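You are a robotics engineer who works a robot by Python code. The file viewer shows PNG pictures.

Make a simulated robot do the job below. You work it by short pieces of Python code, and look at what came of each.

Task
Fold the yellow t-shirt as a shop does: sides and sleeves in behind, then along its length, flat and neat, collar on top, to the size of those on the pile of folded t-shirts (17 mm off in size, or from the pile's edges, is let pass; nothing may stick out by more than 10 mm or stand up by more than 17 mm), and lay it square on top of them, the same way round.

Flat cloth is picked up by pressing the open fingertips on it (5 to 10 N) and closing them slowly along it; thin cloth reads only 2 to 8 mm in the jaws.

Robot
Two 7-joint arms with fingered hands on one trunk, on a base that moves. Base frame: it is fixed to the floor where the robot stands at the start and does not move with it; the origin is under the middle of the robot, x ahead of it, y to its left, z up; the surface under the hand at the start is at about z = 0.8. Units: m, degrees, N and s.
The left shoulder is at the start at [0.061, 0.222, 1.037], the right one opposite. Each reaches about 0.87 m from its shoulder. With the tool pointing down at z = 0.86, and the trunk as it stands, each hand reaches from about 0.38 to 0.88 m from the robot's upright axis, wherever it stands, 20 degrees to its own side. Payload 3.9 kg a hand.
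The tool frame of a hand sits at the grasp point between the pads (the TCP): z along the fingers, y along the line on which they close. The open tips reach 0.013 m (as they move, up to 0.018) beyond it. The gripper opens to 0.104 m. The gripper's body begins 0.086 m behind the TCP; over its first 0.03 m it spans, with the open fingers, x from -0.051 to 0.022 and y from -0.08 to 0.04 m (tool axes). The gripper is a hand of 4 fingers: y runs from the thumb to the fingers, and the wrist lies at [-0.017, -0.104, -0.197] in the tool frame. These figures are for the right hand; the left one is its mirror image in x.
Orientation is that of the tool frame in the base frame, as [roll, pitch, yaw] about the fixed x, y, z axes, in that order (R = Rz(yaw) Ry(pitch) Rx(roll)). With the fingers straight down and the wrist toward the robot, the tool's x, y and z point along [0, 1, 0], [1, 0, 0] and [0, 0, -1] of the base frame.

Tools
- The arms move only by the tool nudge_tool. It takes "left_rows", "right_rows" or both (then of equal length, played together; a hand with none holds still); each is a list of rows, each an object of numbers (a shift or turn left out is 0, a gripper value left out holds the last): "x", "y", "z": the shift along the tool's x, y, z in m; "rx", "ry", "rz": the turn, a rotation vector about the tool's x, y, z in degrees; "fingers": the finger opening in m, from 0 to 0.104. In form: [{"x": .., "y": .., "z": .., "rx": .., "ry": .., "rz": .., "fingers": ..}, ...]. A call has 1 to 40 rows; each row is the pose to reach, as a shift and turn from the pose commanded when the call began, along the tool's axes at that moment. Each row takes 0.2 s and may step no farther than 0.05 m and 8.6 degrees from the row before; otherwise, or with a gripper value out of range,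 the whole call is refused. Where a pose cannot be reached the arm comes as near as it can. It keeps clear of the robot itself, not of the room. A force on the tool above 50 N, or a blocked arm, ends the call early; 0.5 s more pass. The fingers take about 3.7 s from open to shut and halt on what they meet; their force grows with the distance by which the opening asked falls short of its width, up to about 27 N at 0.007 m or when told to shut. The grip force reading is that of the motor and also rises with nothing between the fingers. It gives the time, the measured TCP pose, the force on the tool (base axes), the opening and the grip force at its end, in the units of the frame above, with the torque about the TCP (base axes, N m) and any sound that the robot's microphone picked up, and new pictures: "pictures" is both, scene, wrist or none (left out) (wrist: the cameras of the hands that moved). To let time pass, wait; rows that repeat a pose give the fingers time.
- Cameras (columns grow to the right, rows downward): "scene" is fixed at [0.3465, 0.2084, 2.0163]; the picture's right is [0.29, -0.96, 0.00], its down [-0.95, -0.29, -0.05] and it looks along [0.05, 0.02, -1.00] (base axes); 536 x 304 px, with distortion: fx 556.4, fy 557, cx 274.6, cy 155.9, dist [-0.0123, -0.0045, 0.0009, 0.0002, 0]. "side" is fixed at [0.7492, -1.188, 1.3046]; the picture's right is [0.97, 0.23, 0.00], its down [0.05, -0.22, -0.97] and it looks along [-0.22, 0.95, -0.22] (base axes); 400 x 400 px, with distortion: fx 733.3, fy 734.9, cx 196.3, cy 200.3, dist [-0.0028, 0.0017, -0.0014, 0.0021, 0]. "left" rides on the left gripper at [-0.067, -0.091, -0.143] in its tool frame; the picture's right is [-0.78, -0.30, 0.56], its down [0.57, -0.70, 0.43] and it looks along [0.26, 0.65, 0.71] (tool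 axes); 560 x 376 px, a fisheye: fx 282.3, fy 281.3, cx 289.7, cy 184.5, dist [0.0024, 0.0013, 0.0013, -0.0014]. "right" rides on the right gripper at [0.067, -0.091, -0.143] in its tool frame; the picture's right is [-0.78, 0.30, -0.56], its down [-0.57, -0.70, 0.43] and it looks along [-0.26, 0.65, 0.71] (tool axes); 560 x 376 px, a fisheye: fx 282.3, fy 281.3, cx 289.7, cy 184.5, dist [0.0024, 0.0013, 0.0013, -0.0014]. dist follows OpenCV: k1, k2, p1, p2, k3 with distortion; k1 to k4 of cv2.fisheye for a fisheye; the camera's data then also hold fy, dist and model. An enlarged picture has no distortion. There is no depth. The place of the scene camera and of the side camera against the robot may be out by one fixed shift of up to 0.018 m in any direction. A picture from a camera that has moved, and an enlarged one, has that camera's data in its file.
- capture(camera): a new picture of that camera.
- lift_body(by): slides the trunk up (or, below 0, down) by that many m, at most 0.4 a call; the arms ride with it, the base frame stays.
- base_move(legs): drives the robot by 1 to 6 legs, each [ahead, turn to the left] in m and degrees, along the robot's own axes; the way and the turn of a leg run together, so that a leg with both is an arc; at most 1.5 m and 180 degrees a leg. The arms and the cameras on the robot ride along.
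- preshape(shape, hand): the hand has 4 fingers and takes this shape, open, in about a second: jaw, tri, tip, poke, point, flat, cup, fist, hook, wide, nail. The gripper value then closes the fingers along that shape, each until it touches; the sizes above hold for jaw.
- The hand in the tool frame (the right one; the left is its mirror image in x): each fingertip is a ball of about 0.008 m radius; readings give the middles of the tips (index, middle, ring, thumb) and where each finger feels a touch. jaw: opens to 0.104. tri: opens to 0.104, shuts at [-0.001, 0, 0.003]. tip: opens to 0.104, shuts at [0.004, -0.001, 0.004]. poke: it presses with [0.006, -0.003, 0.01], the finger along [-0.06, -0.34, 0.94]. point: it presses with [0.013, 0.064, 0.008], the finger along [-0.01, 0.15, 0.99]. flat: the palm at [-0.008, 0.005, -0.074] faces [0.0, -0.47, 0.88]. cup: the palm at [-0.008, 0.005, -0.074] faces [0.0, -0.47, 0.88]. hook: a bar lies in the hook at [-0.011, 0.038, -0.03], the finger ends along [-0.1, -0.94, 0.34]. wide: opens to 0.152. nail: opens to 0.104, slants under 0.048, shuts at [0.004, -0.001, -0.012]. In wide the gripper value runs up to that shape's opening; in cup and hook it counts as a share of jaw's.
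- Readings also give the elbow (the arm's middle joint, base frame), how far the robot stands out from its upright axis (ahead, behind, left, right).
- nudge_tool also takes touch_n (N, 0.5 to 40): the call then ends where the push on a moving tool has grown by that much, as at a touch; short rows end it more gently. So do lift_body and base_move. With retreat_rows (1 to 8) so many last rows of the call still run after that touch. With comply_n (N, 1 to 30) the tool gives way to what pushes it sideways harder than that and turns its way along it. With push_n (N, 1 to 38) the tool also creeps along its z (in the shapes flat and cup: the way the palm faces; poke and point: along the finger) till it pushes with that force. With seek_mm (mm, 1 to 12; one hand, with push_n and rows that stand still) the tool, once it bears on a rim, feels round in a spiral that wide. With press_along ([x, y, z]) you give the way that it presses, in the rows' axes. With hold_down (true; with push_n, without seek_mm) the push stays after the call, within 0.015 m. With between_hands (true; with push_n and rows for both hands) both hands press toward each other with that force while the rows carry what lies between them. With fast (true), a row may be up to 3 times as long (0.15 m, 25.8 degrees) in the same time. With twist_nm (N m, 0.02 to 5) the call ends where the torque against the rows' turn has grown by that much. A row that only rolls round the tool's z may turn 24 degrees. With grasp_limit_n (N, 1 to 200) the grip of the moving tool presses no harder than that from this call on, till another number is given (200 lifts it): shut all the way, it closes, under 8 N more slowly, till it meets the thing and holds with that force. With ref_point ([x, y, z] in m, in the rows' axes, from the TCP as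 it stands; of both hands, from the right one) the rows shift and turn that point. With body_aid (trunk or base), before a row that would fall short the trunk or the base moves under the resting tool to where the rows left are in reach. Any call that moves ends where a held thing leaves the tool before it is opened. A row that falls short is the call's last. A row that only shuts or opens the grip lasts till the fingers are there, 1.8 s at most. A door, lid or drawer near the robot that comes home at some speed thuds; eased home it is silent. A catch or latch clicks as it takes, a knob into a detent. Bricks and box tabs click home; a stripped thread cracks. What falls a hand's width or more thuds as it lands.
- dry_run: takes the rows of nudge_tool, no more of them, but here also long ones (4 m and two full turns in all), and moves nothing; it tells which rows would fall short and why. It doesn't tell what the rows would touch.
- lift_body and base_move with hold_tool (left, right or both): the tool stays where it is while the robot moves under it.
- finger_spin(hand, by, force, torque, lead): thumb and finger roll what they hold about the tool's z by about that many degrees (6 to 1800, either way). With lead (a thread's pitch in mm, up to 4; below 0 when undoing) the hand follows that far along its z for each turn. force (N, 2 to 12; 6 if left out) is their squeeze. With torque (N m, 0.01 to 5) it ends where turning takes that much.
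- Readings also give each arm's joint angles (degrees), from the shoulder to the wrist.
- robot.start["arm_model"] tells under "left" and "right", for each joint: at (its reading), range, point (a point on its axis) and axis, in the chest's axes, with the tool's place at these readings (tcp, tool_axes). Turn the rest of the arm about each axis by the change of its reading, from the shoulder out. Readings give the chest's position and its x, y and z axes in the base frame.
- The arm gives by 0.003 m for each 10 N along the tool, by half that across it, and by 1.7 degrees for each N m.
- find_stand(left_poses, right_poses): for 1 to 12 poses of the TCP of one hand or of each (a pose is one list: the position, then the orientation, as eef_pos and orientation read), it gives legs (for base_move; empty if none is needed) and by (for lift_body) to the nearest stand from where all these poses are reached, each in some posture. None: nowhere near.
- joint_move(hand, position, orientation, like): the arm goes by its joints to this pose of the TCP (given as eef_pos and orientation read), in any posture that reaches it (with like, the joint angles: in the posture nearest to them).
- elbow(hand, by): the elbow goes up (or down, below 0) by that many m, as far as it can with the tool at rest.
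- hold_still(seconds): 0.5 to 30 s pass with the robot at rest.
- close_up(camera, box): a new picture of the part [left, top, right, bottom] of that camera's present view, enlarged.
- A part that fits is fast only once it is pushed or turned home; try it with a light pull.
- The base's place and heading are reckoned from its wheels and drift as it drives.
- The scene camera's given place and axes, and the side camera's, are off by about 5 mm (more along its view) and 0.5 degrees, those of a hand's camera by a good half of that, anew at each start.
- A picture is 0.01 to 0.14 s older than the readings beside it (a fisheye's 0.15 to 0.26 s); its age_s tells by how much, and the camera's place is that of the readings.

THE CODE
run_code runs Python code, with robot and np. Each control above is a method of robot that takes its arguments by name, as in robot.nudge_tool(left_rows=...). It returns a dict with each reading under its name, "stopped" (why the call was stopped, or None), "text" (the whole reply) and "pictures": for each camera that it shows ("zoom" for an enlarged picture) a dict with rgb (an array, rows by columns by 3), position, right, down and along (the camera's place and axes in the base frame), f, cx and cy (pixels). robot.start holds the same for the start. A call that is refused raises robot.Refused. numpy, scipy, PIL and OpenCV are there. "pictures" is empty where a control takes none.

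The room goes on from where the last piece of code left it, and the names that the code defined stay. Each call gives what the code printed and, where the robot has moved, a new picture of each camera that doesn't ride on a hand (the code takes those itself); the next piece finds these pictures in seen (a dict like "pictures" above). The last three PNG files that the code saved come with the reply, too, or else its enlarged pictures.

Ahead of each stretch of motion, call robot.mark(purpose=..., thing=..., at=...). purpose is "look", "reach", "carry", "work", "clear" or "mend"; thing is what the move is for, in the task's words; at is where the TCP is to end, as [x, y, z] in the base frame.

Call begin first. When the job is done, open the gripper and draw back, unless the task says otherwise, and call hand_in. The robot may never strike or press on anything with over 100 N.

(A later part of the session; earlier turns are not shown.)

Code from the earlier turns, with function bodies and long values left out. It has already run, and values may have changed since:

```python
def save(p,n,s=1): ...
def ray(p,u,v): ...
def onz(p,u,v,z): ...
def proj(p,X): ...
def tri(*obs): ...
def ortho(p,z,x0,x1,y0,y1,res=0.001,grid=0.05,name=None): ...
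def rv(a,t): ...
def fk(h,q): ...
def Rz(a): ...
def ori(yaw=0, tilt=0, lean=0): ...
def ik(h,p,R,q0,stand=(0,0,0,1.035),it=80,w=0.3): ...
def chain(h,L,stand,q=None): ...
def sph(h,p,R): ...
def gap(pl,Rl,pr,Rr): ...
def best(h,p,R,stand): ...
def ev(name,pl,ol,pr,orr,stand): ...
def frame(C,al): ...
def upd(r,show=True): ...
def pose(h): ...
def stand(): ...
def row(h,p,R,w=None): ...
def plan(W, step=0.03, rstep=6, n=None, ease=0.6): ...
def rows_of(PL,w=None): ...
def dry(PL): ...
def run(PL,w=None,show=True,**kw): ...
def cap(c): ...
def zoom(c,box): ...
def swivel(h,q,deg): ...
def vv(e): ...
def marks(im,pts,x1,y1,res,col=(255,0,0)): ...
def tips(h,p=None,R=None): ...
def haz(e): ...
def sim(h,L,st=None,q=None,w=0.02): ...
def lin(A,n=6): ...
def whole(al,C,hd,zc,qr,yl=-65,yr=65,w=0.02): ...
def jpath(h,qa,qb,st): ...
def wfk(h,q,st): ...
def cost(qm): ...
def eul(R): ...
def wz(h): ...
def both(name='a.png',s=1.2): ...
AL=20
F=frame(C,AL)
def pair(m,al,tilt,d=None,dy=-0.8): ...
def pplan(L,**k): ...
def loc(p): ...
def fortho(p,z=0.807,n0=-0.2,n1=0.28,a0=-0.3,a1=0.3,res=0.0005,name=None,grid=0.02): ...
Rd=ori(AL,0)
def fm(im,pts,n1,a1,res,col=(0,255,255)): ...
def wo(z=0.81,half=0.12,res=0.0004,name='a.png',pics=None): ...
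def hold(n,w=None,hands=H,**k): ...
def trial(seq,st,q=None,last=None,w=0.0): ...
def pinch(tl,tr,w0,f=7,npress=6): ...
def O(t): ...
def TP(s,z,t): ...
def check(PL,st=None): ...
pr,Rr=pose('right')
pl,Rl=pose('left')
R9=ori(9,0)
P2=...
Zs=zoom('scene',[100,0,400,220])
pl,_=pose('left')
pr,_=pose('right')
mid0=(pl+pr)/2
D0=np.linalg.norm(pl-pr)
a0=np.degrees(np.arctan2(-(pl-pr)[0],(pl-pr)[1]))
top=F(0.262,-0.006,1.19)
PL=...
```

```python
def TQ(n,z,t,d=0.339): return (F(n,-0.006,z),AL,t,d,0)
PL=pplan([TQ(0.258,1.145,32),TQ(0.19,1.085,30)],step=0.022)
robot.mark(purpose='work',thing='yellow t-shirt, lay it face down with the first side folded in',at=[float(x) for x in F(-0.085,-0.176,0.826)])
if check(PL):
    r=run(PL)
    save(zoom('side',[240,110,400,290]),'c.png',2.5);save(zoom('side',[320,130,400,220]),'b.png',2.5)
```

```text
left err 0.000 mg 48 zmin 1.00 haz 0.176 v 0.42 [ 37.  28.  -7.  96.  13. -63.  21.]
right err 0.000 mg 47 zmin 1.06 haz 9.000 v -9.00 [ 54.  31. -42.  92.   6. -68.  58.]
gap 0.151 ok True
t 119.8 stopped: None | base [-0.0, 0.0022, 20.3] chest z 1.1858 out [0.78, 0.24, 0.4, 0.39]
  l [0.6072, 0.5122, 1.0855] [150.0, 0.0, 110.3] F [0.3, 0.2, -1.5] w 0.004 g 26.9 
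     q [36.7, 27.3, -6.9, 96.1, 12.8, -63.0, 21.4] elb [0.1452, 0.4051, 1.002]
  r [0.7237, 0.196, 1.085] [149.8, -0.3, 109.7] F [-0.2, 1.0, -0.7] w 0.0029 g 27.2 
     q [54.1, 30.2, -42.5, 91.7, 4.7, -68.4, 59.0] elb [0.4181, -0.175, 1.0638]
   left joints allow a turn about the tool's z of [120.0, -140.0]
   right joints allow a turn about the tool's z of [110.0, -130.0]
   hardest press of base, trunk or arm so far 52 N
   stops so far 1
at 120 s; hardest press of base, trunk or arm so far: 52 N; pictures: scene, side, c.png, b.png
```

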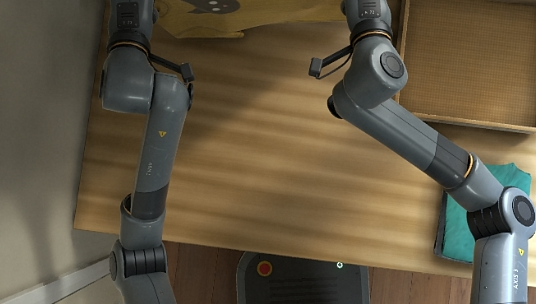

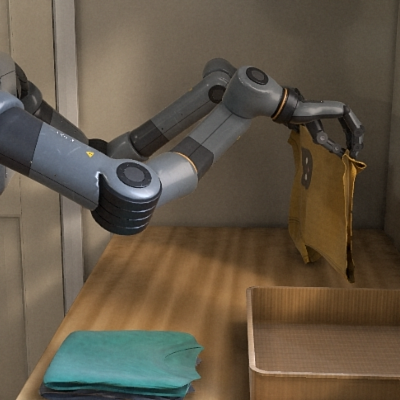

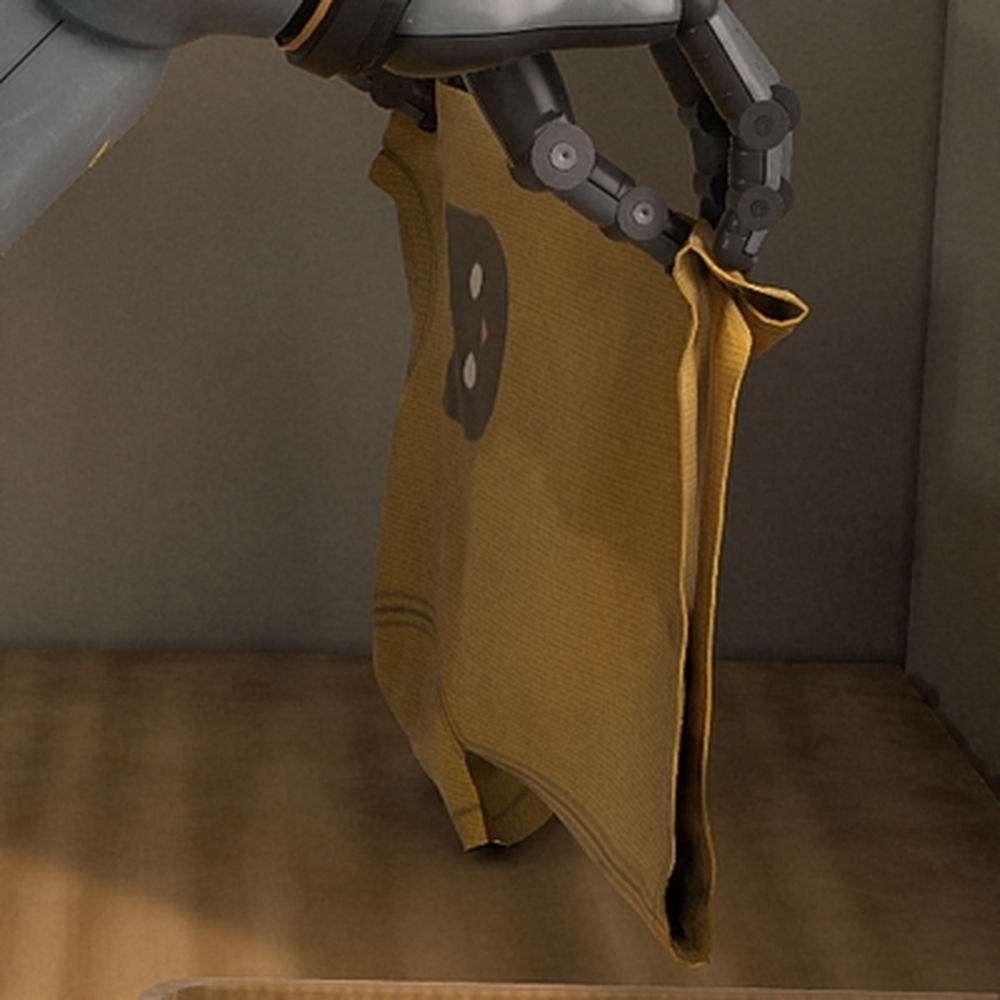

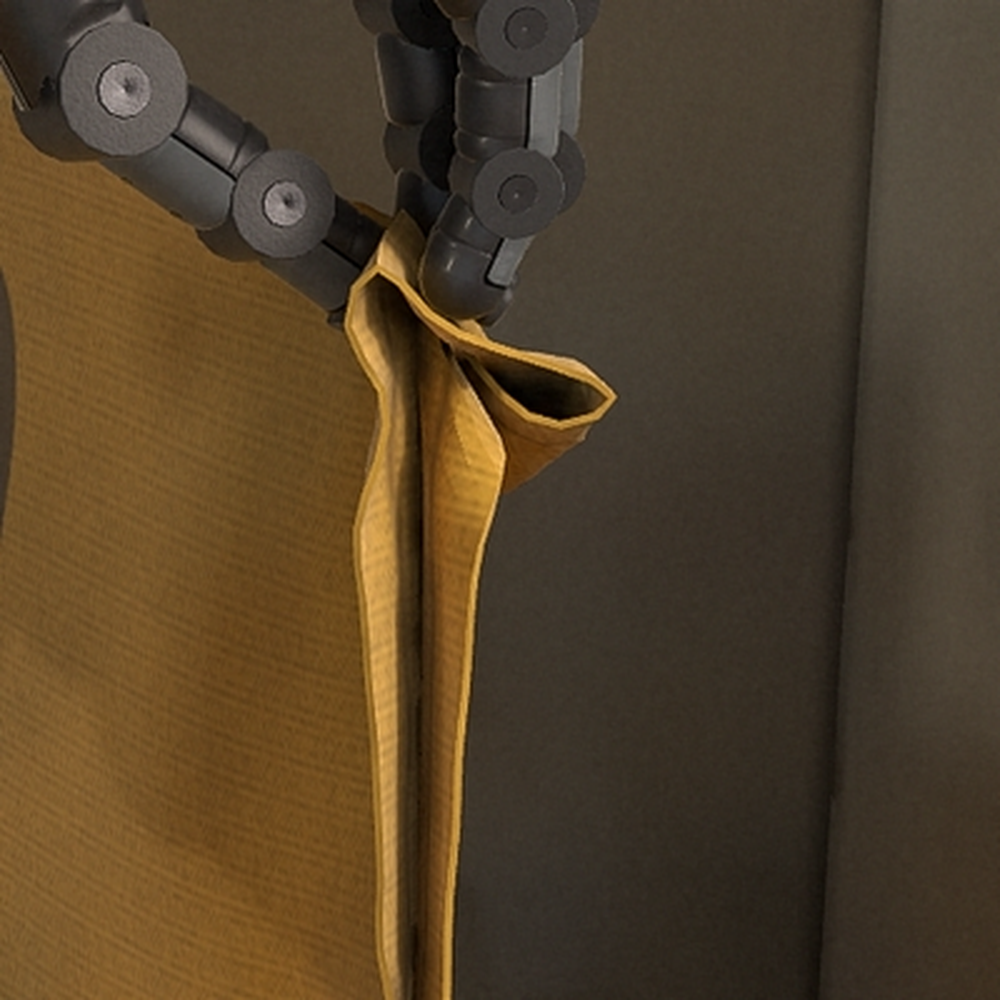

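```python
PL=pplan([TQ(0.12,1.02,30),TQ(0.04,0.95,32),TQ(-0.035,0.877,36),TQ(-0.078,0.827,39)],step=0.021)
if check(PL):
    r=run(PL)
    Zs=zoom('scene',[100,0,400,200]); fortho(Zs,0.807,name='a.png')
    save(zoom('side',[165,205,345,325]),'b.png',2.5)
```

```text
left err 0.000 mg 18 zmin 0.91 haz 0.144 v 0.40 [-32.  10. -11. 122. -14. -14.  20.]
right err 0.000 mg 26 zmin 0.95 haz 9.000 v -9.00 [  7.  40. -65. 113. -57. -65.  97.]
gap 0.148 ok True
t 126.1 stopped: None | base [-0.0, 0.0022, 20.3] chest z 1.1853 out [0.5, 0.24, 0.33, 0.46]
  l [0.3562, 0.421, 0.827] [141.3, 0.3, 110.1] F [0.0, 0.0, -1.5] w 0.004 g 26.8 
     q [-32.4, 9.4, -10.4, 121.9, -12.6, -14.3, 18.6] elb [-0.1531, 0.2161, 0.9301]
  r [0.4706, 0.1021, 0.8282] [141.2, 0.2, 110.2] F [-0.2, 1.3, -0.4] w 0.0024 g 26.7 
     q [7.3, 40.4, -65.4, 113.0, -56.6, -65.7, 96.2] elb [0.248, -0.3229, 0.951]
   left joints allow a turn about the tool's z of [320.0, -10.0]
   right joints allow a turn about the tool's z of [90.0, -140.0]
   hardest press of base, trunk or arm so far 52 N
   stops so far 1
at 126 s; hardest press of base, trunk or arm so far: 52 N; pictures: scene, side, a.png, b.png
```

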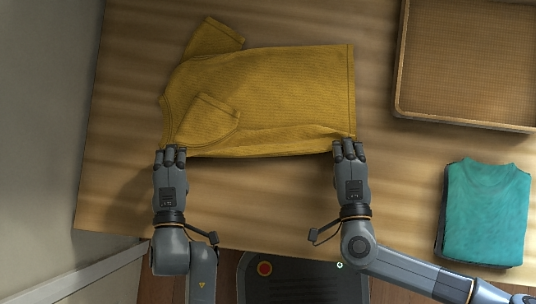

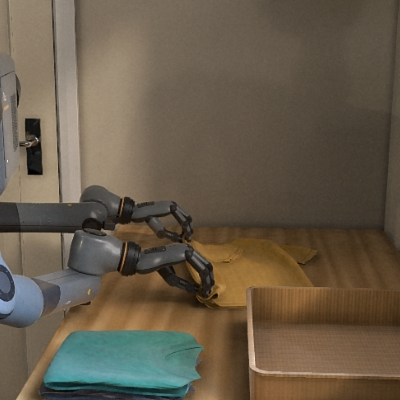

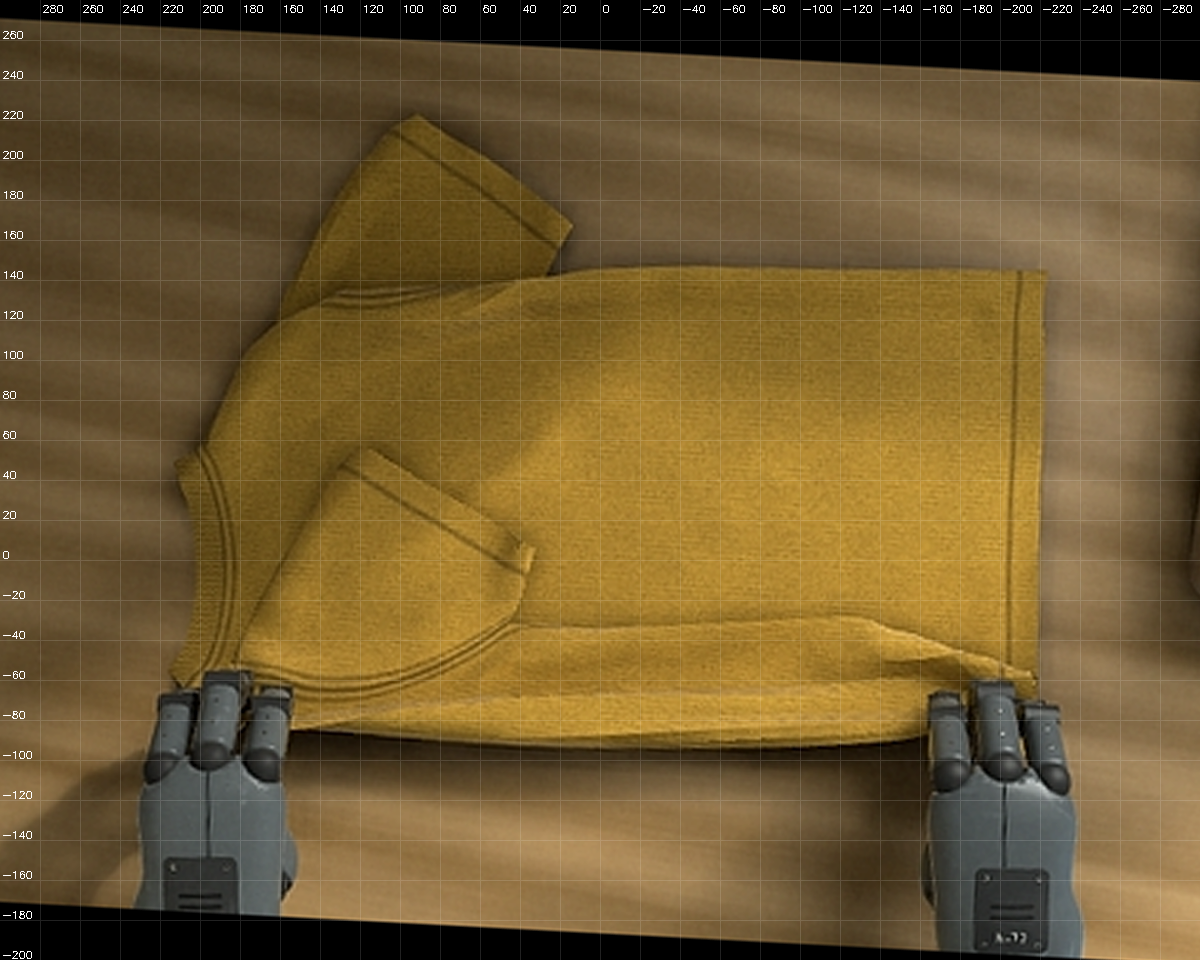

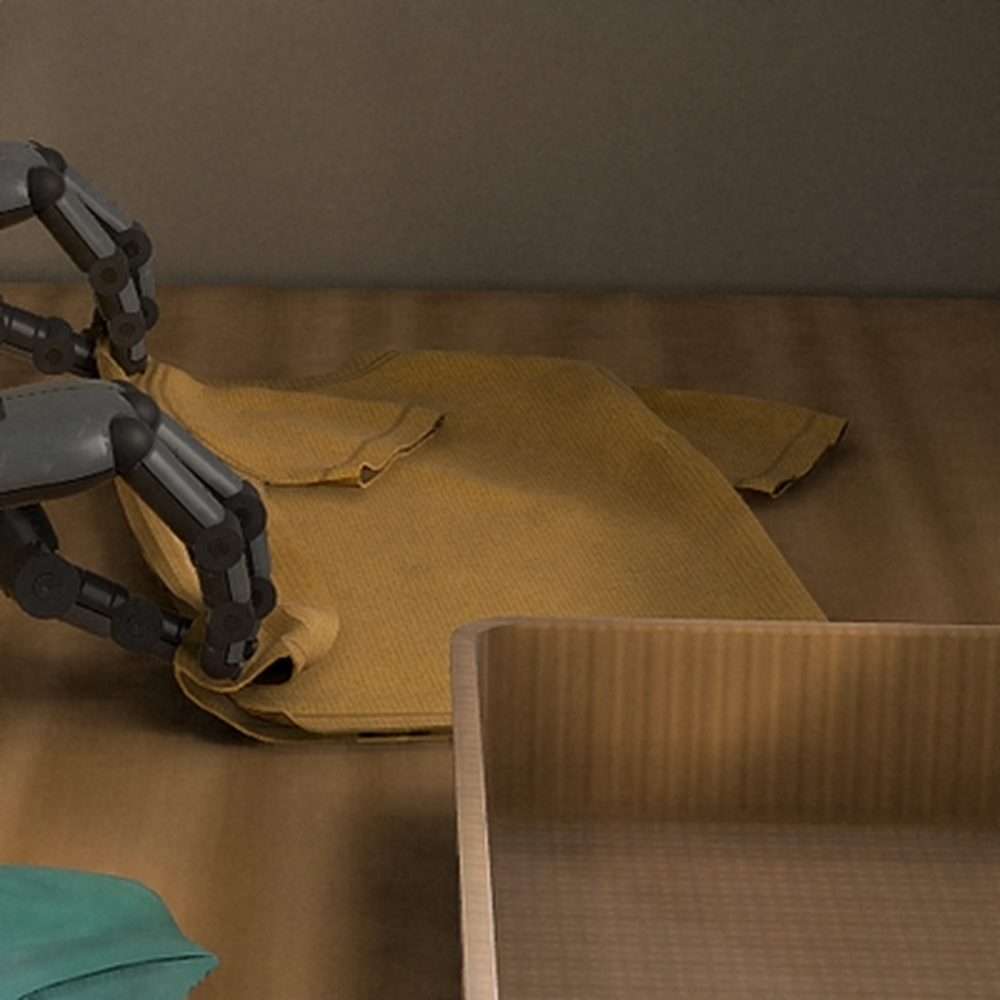

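```python
PL=pplan([TQ(-0.084,0.826,39),TQ(-0.098,0.829,36),TQ(-0.115,0.842,33)],n=9,ease=0.3)
robot.mark(purpose='clear',thing='yellow t-shirt, let go of the first crease',at=[float(x) for x in PL['right'][-1][0]])
if check(PL):
    r=run(PL,w=[0.012,0.018,0.024]+[0.028]*6)
    Zs=zoom('scene',[100,0,400,200]); fortho(Zs,0.807,name='a.png')
    save(zoom('side',[165,205,345,325]),'b.png',2.5)
    im=np.hstack([zoom('left',[240,60,460,280])['rgb'],zoom('right',[130,80,350,300])['rgb']]); save({'rgb':im},'c.png',1.2)
```

```text
left err 0.000 mg 13 zmin 0.93 haz 0.241 v 0.35 [-38.  14. -12. 131. -11. -23.  20.]
right err 0.000 mg 22 zmin 0.95 haz 9.000 v -9.00 [  4.  42. -66. 122. -51. -70.  89.]
gap 0.151 ok True
t 128.3 stopped: None | base [-0.0, 0.0022, 20.3] chest z 1.1848 out [0.48, 0.24, 0.34, 0.47]
  l [0.3209, 0.4093, 0.8429] [146.6, 0.0, 109.8] F [-0.5, 1.1, -1.6] w 0.0275 g 0.1 
     q [-38.3, 14.8, -11.7, 131.3, -11.0, -22.4, 20.2] elb [-0.1881, 0.225, 0.95]
  r [0.4368, 0.0908, 0.8411] [146.9, -0.3, 110.0] F [0.0, 0.3, -0.6] w 0.0271 g 0.0 
     q [4.3, 41.8, -66.2, 121.9, -51.2, -70.1, 89.2] elb [0.2349, -0.335, 0.953]
   left joints allow a turn about the tool's z of [80.0, -10.0]
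   right joints allow a turn about the tool's z of [90.0, -140.0]
   hardest press of base, trunk or arm so far 52 N
   stops so far 1
at 128 s; hardest press of base, trunk or arm so far: 52 N; pictures: scene, side, a.png, b.png, c.png
```

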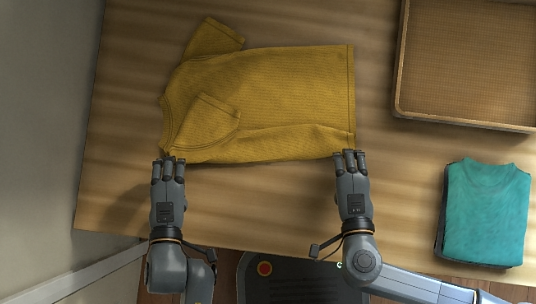

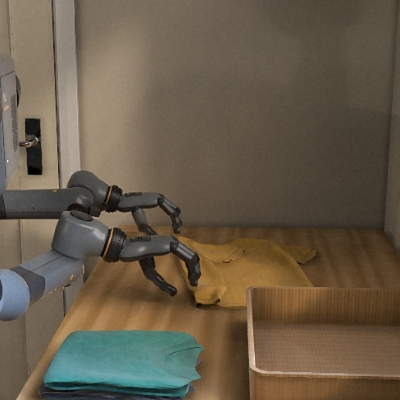

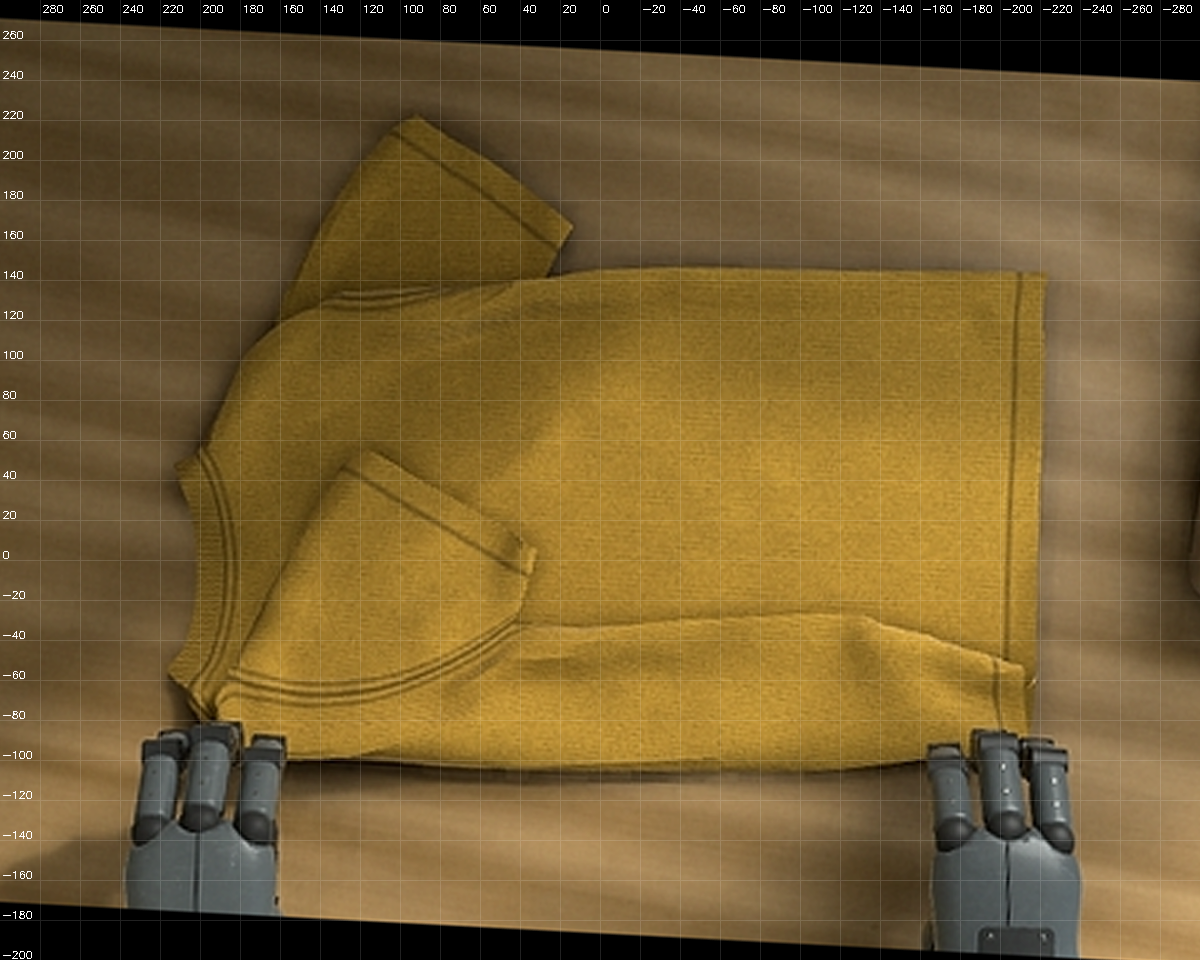

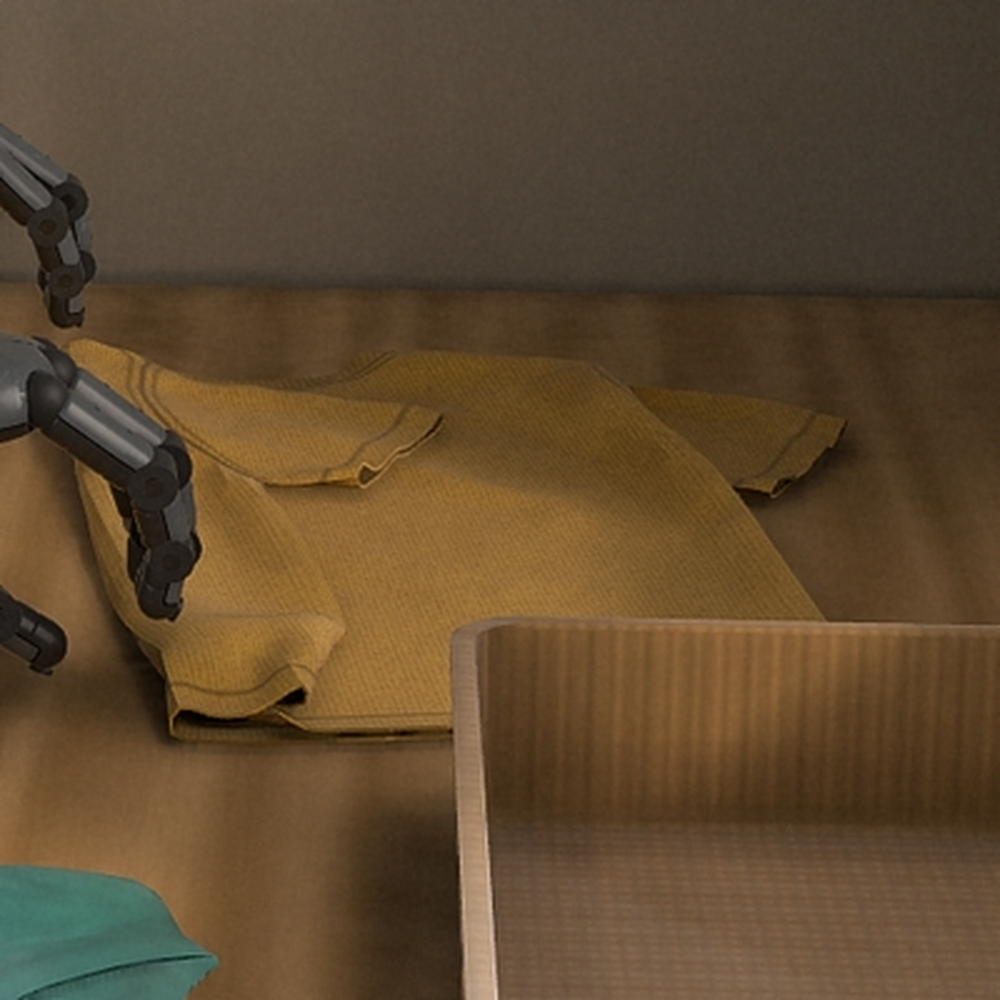

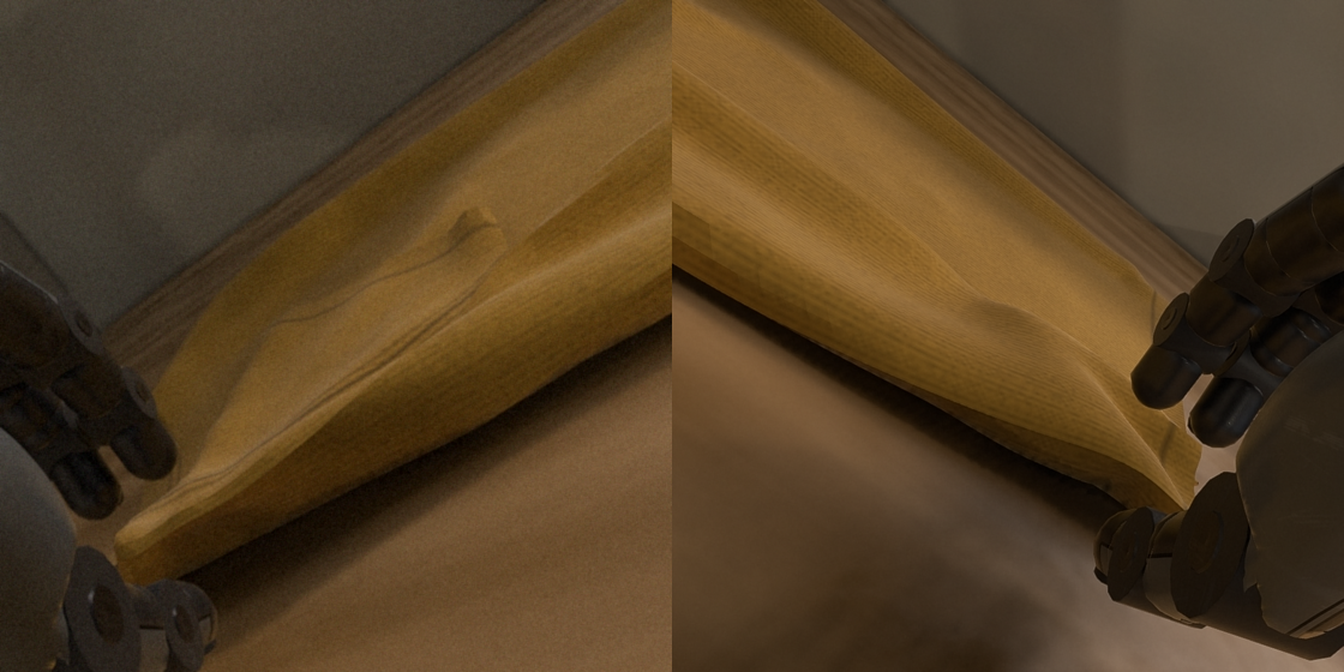

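```python
PL=plan({'left':[(F(-0.112,0.167,0.856),O(10)),(F(-0.109,0.168,0.845),O(0)),(F(-0.109,0.168,0.824),O(0))],'right':[(F(-0.088,-0.165,0.858),O(10)),(F(-0.076,-0.16,0.846),O(0)),(F(-0.076,-0.16,0.825),O(0))]},step=0.012,rstep=6)
robot.mark(purpose='work',thing='yellow t-shirt, press the first crease flat',at=[float(x) for x in F(-0.076,-0.16,0.819)])
if check(PL):
    r=run(PL,show=False)
    r=hold(7,push_n=8); upd(r)
    save(zoom('side',[165,205,345,325]),'a.png',2.5)
    pl,Rl=pose('left');pr,Rr=pose('right')
    PL=plan({'left':[(F(-0.105,0.168,0.845),O(0)),(F(-0.085,0.165,0.875),O(3))],'right':[(F(-0.075,-0.16,0.845),O(0)),(F(-0.06,-0.165,0.875),O(3))]},step=0.015)
    if check(PL):
        r=run(PL)
        save(zoom('side',[165,205,345,325]),'b.png',2.5)
        wo(0.812,half=0.11,res=0.00033,name='c.png')
```

```text
left err 0.000 mg 6 zmin 0.94 haz 0.140 v 0.37 [-16.  30. -12. 132.  12. -72.  24.]
right err 0.000 mg 16 zmin 0.94 haz 9.000 v -9.00 [ 17.  31. -53. 120.  -1. -86.  64.]
gap 0.143 ok True
t 132.4 stopped: None | base [-0.0001, 0.0022, 20.3] chest z 1.185 out [0.54, 0.24, 0.43, 0.42]
  l [0.3255, 0.4158, 0.8154] [179.3, -0.1, 110.0] F [-1.1, 0.9, 8.4] w 0.0275 g 0.0 
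     q [-16.9, 30.1, -11.8, 130.2, 11.0, -69.7, 24.1] elb [-0.116, 0.342, 0.9361]
  r [0.4692, 0.1182, 0.8186] [179.3, 0.1, 109.9] F [0.3, -1.0, 8.5] w 0.0266 g 0.1 
     q [16.7, 29.9, -53.6, 118.4, -2.6, -84.5, 63.9] elb [0.283, -0.2589, 0.94]
   left_mean force [0.01, 0.81, 5.21]
   right_mean force [0.48, -0.27, 5.1]
   left joints allow a turn about the tool's z of [230.0, -100.0]
   right joints allow a turn about the tool's z of [60.0, -250.0]
   hardest press of base, trunk or arm so far 52 N
   stops so far 1
left err 0.000 mg 10 zmin 0.93 haz 0.134 v 0.37 [-10.  31. -10. 134.  14. -78.  25.]
right err 0.000 mg 20 zmin 0.94 haz 9.000 v -9.00 [ 20.  30. -50. 124.   0. -90.  61.]
gap 0.142 ok True
t 134.1 stopped: None | base [-0.0, 0.0022, 20.3] chest z 1.185 out [0.56, 0.24, 0.44, 0.41]
  l [0.3491, 0.4211, 0.8704] [177.9, 0.2, 110.0] F [-0.1, 0.3, -0.7] w 0.0273 g 0.1 
     q [-10.1, 31.3, -9.3, 133.4, 15.0, -77.8, 25.1] elb [-0.0841, 0.362, 0.935]
  r [0.4855, 0.1198, 0.8697] [177.7, 0.1, 109.9] F [0.3, 0.1, -0.3] w 0.0282 g 0.1 
     q [20.0, 29.4, -49.6, 122.4, 0.4, -90.1, 60.8] elb [0.2988, -0.25, 0.9459]
   left joints allow a turn about the tool's z of [230.0, -90.0]
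   right joints allow a turn about the tool's z of [50.0, -260.0]
   hardest press of base, trunk or arm so far 52 N
   stops so far 1
at 134 s; hardest press of base, trunk or arm so far: 52 N; pictures: scene, side, a.png, b.png, c.png
```

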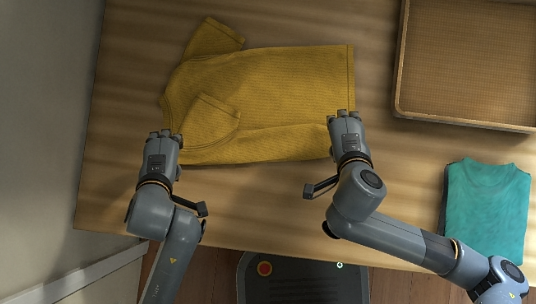

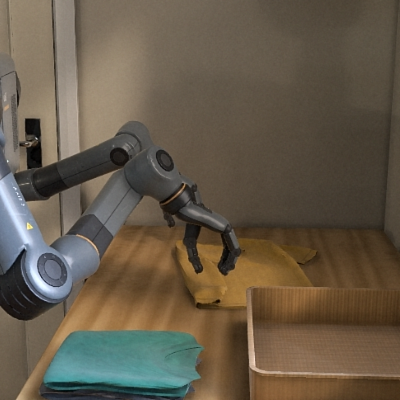

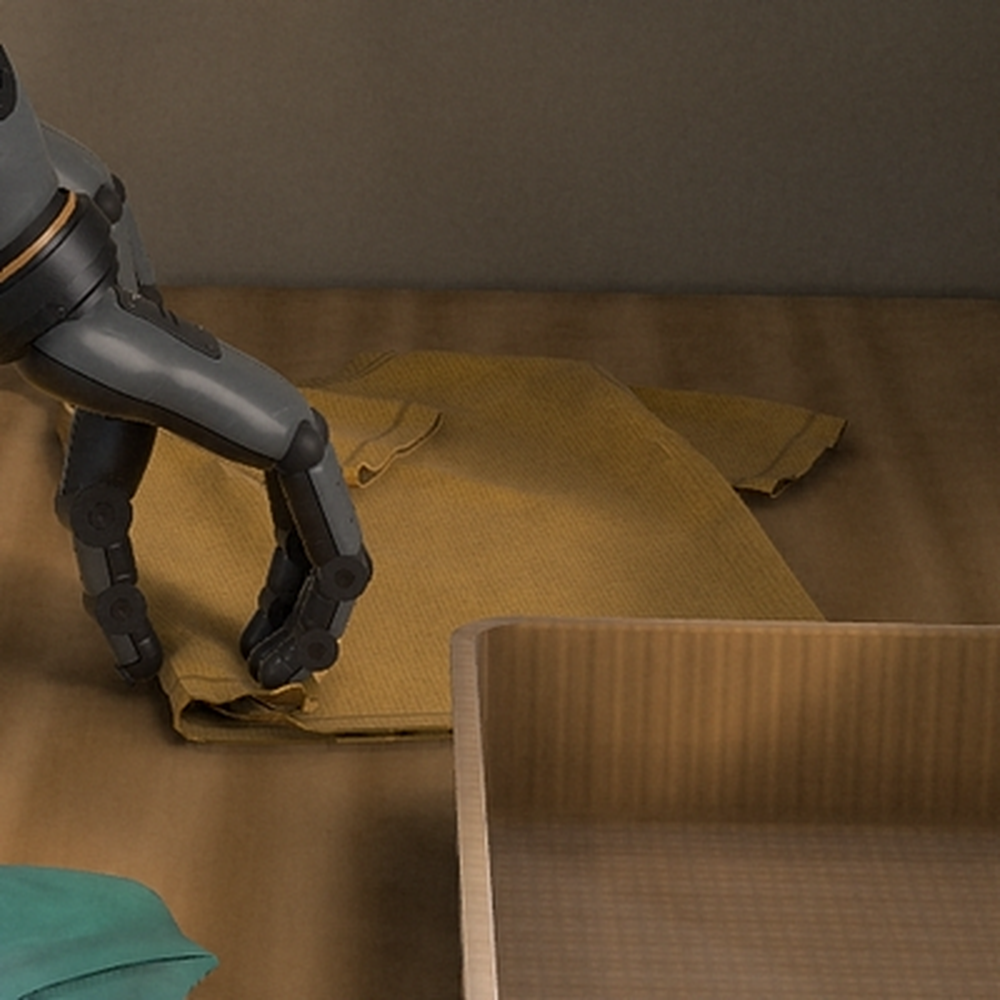

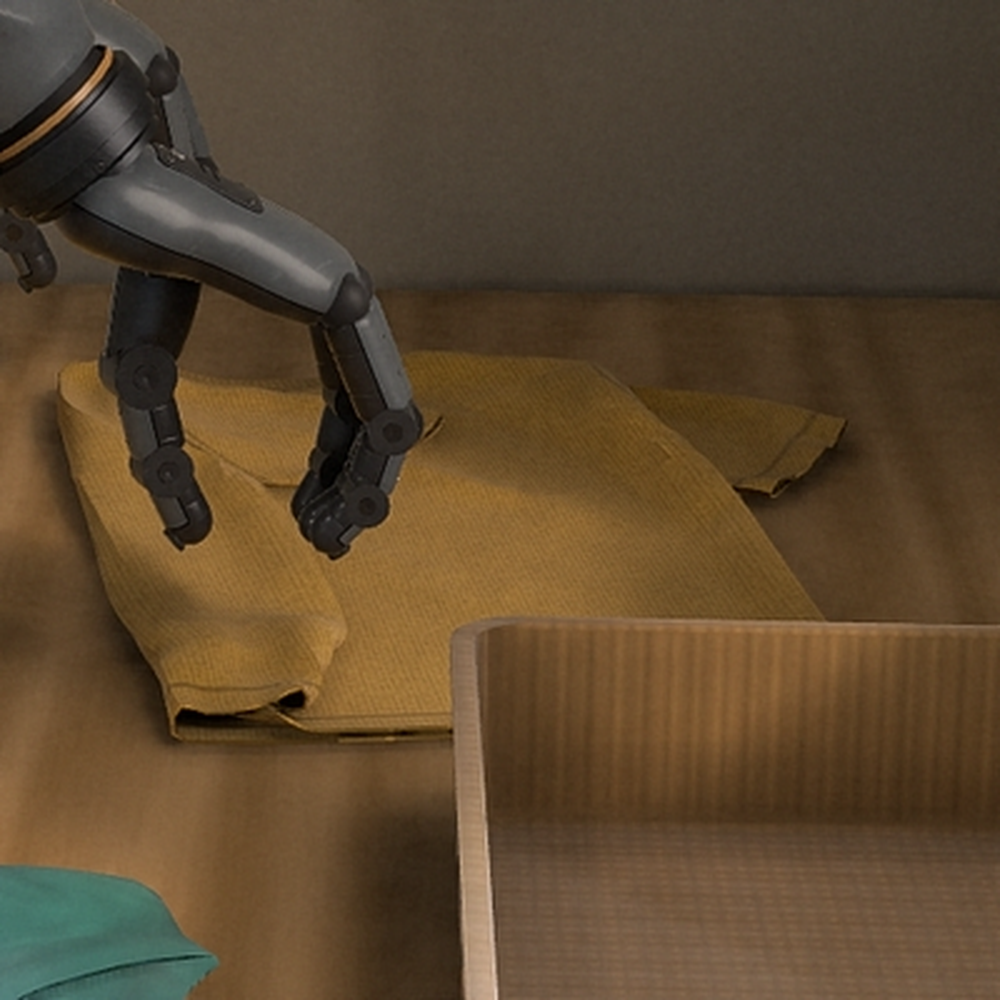

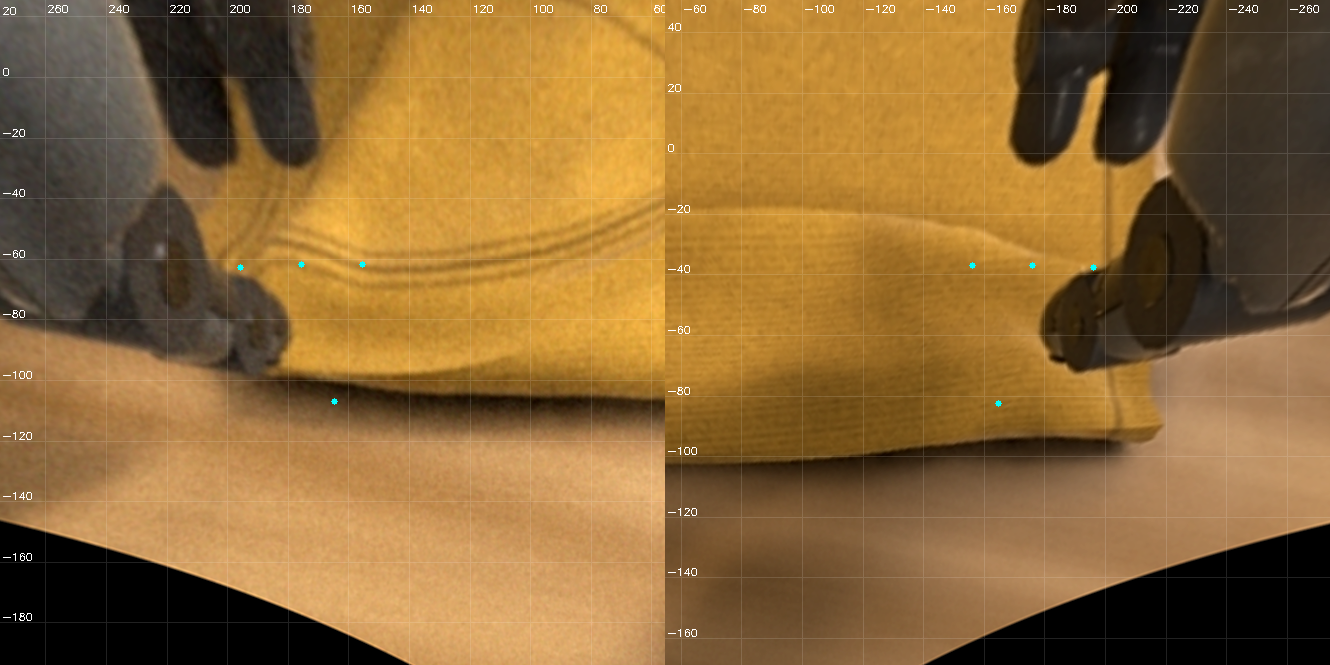

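```python
robot.mark(purpose='reach',thing='yellow t-shirt, far sleeve tip and hem corner',at=[float(x) for x in F(0.128,-0.193,0.816)])
PL=plan({'left':[(F(0.06,0.125,0.885),O(2)),(F(0.16,0.095,0.872),Rd),(F(0.196,0.089,0.848),Rd)],'right':[(F(0.04,-0.18,0.88),O(2)),(F(0.105,-0.19,0.868),Rd),(F(0.127,-0.193,0.848),Rd)]},step=0.028)
if check(PL):
    r=run(PL,pictures='wrist')
    wo(0.807,half=0.09,res=0.0003,pics=r['pictures'])
```

```text
left err 0.000 mg 12 zmin 0.93 haz 0.128 v 0.38 [ 45.  19. -24.  63.  19. -63.  26.]
right err 0.000 mg 22 zmin 0.95 haz 9.000 v -9.00 [ 41.  23. -42.  82.  17. -71.  49.]
gap 0.107 ok True
t 137.2 stopped: None | base [-0.0, 0.0022, 20.3] chest z 1.1845 out [0.81, 0.24, 0.35, 0.37]
  l [0.6396, 0.4459, 0.848] [180.0, 0.0, 110.1] F [0.2, 0.7, -0.1] w 0.0273 g 0.1 
     q [44.5, 19.2, -23.0, 62.4, 19.0, -63.1, 25.3] elb [0.1929, 0.3639, 1.011]
  r [0.6702, 0.1572, 0.8471] [-179.9, 0.2, 110.1] F [0.0, 0.4, -0.1] w 0.0282 g 0.1 
     q [41.2, 23.6, -42.9, 82.2, 17.4, -71.5, 49.7] elb [0.3751, -0.1739, 0.9991]
   left joints allow a turn about the tool's z of [50.0, -60.0]
   right joints allow a turn about the tool's z of [80.0, -90.0]
   hardest press of base, trunk or arm so far 52 N
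   stops so far 1
at 137 s; hardest press of base, trunk or arm so far: 52 N; pictures: scene, side, a.png
```

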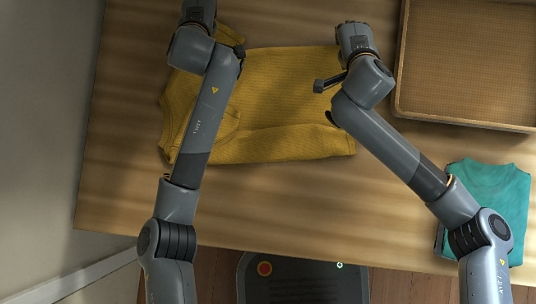

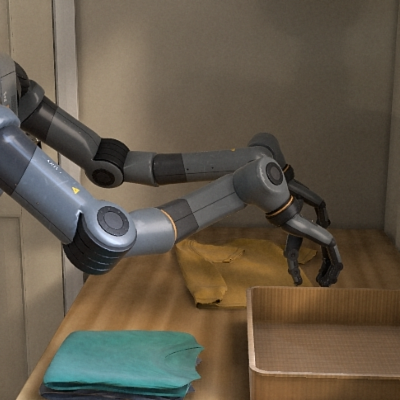

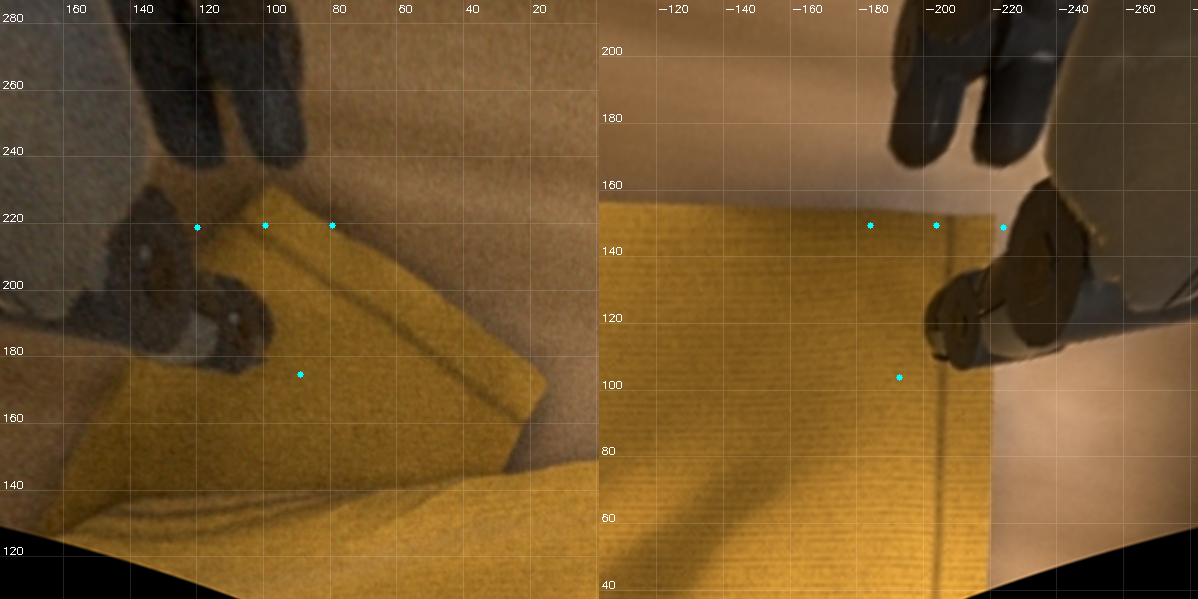

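```python
robot.mark(purpose='work',thing='yellow t-shirt, pinch the far sleeve tip and hem corner',at=[float(x) for x in F(0.124,-0.193,0.816)])
r=pinch((F(0.195,0.090,0.822),Rd),(F(0.124,-0.193,0.822),Rd),0.028,npress=6)
both('a.png')
```

```text
pressed [([0.6366, 0.4462, 0.8164], [-0.6, 1.2, 7.1], [-0.04, -0.06, -0.03], 0.0282), ([0.6669, 0.1565, 0.8162], [1.8, -0.3, 6.7], [-0.1, 0.01, 0.02], 0.0286)]
t 142.9 stopped: None | base [-0.0, 0.0022, 20.3] chest z 1.1846 out [0.8, 0.24, 0.35, 0.37]
  l [0.6372, 0.4462, 0.8157] [179.3, 0.1, 110.1] F [0.6, 0.5, 6.9] w 0.004 g 26.8 
     q [43.2, 18.0, -23.9, 58.5, 17.9, -57.7, 25.6] elb [0.1901, 0.358, 1.0041]
  r [0.6666, 0.1568, 0.815] [179.6, -0.4, 110.0] F [0.4, 0.2, 6.5] w 0.0073 g 27.0 
     q [39.0, 22.4, -44.1, 79.1, 15.1, -66.6, 50.7] elb [0.3651, -0.174, 0.988]
   left_mean force [0.6, 0.51, 6.75]
   right_mean force [0.85, 0.64, 6.37]
   left joints allow a turn about the tool's z of [50.0, -60.0]
   right joints allow a turn about the tool's z of [80.0, -90.0]
   hardest press of base, trunk or arm so far 52 N
   stops so far 1
at 143 s; hardest press of base, trunk or arm so far: 52 N; pictures: scene, side, a.png
```

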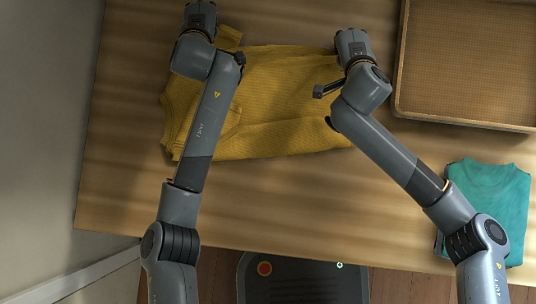

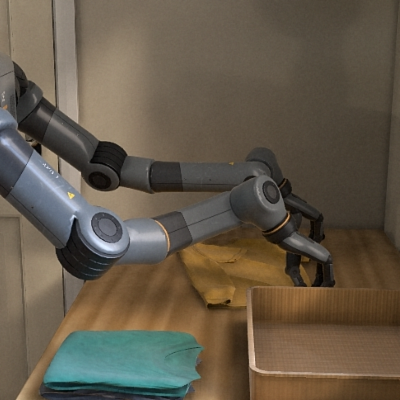

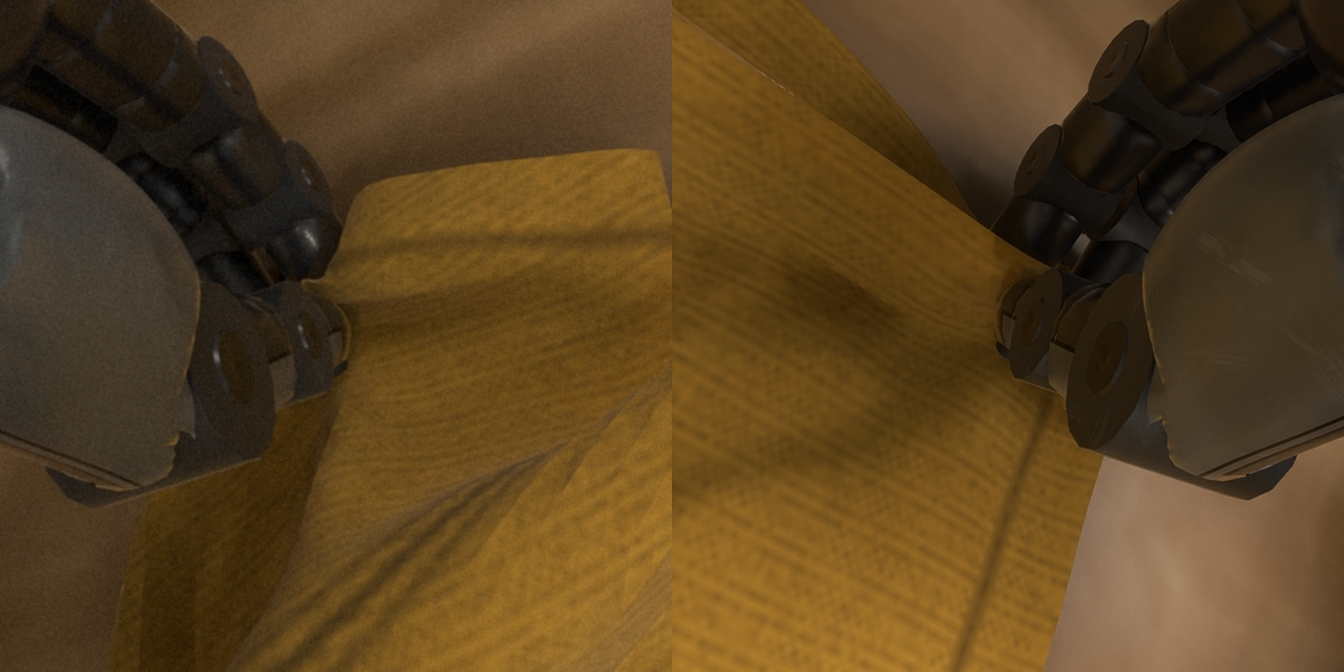

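```python
PL=plan({'left':[(F(0.197,0.092,0.875),O(2)),(F(0.16,0.094,0.925),O(8)),(F(0.10,0.094,0.948),O(14))],'right':[(F(0.127,-0.193,0.836),O(2)),(F(0.113,-0.193,0.855),O(8)),(F(0.092,-0.193,0.864),O(14))]},step=0.016)
print([np.linalg.norm(a[0]-b[0]).round(3) for a,b in zip(PL['left'],PL['right'])])
robot.mark(purpose='work',thing='yellow t-shirt, fold the second side and sleeve in',at=[float(x) for x in F(0.05,-0.193,0.83)])
if check(PL):
    r=run(PL,pictures='wrist')
    Zs=zoom('scene',[100,0,400,200]); fortho(Zs,0.809,name='a.png')
    save(zoom('side',[165,175,345,325]),'b.png',2.5)
    save(r['pictures']['left'],'c.png',2)
```

```text
[np.float64(0.292), np.float64(0.293), np.float64(0.294), np.float64(0.295), np.float64(0.296), np.float64(0.297), np.float64(0.298), np.float64(0.299), np.float64(0.299), np.float64(0.299), np.float64(0.299), np.float64(0.299), np.float64(0.299), np.float64(0.299)]
left err 0.000 mg 37 zmin 0.95 haz 0.158 v 0.36 [ 23.  25. -18. 107.   8. -73.  31.]
right err 0.000 mg 46 zmin 0.97 haz 9.000 v -9.00 [ 29.  28. -45.  98.  -1. -67.  58.]
gap 0.112 ok True
t 146.3 stopped: None | base [-0.0, 0.0022, 20.3] chest z 1.1846 out [0.7, 0.24, 0.4, 0.4]
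  l [0.5478, 0.4185, 0.9433] [166.8, -0.3, 109.9] F [0.1, 0.6, -1.3] w 0.0022 g 26.8 
     q [23.6, 24.5, -17.8, 105.9, 8.7, -73.7, 29.8] elb [0.0943, 0.3801, 0.9529]
  r [0.6385, 0.1449, 0.8581] [166.4, 0.4, 109.9] F [0.4, 0.3, -0.7] w 0.0042 g 27.2 
     q [29.5, 27.3, -44.6, 96.9, -1.4, -66.8, 58.1] elb [0.3371, -0.219, 0.966]
   left joints allow a turn about the tool's z of [210.0, -170.0]
   right joints allow a turn about the tool's z of [140.0, -170.0]
   hardest press of base, trunk or arm so far 52 N
   stops so far 1
at 146 s; hardest press of base, trunk or arm so far: 52 N; pictures: scene, side, a.png, b.png, c.png
```

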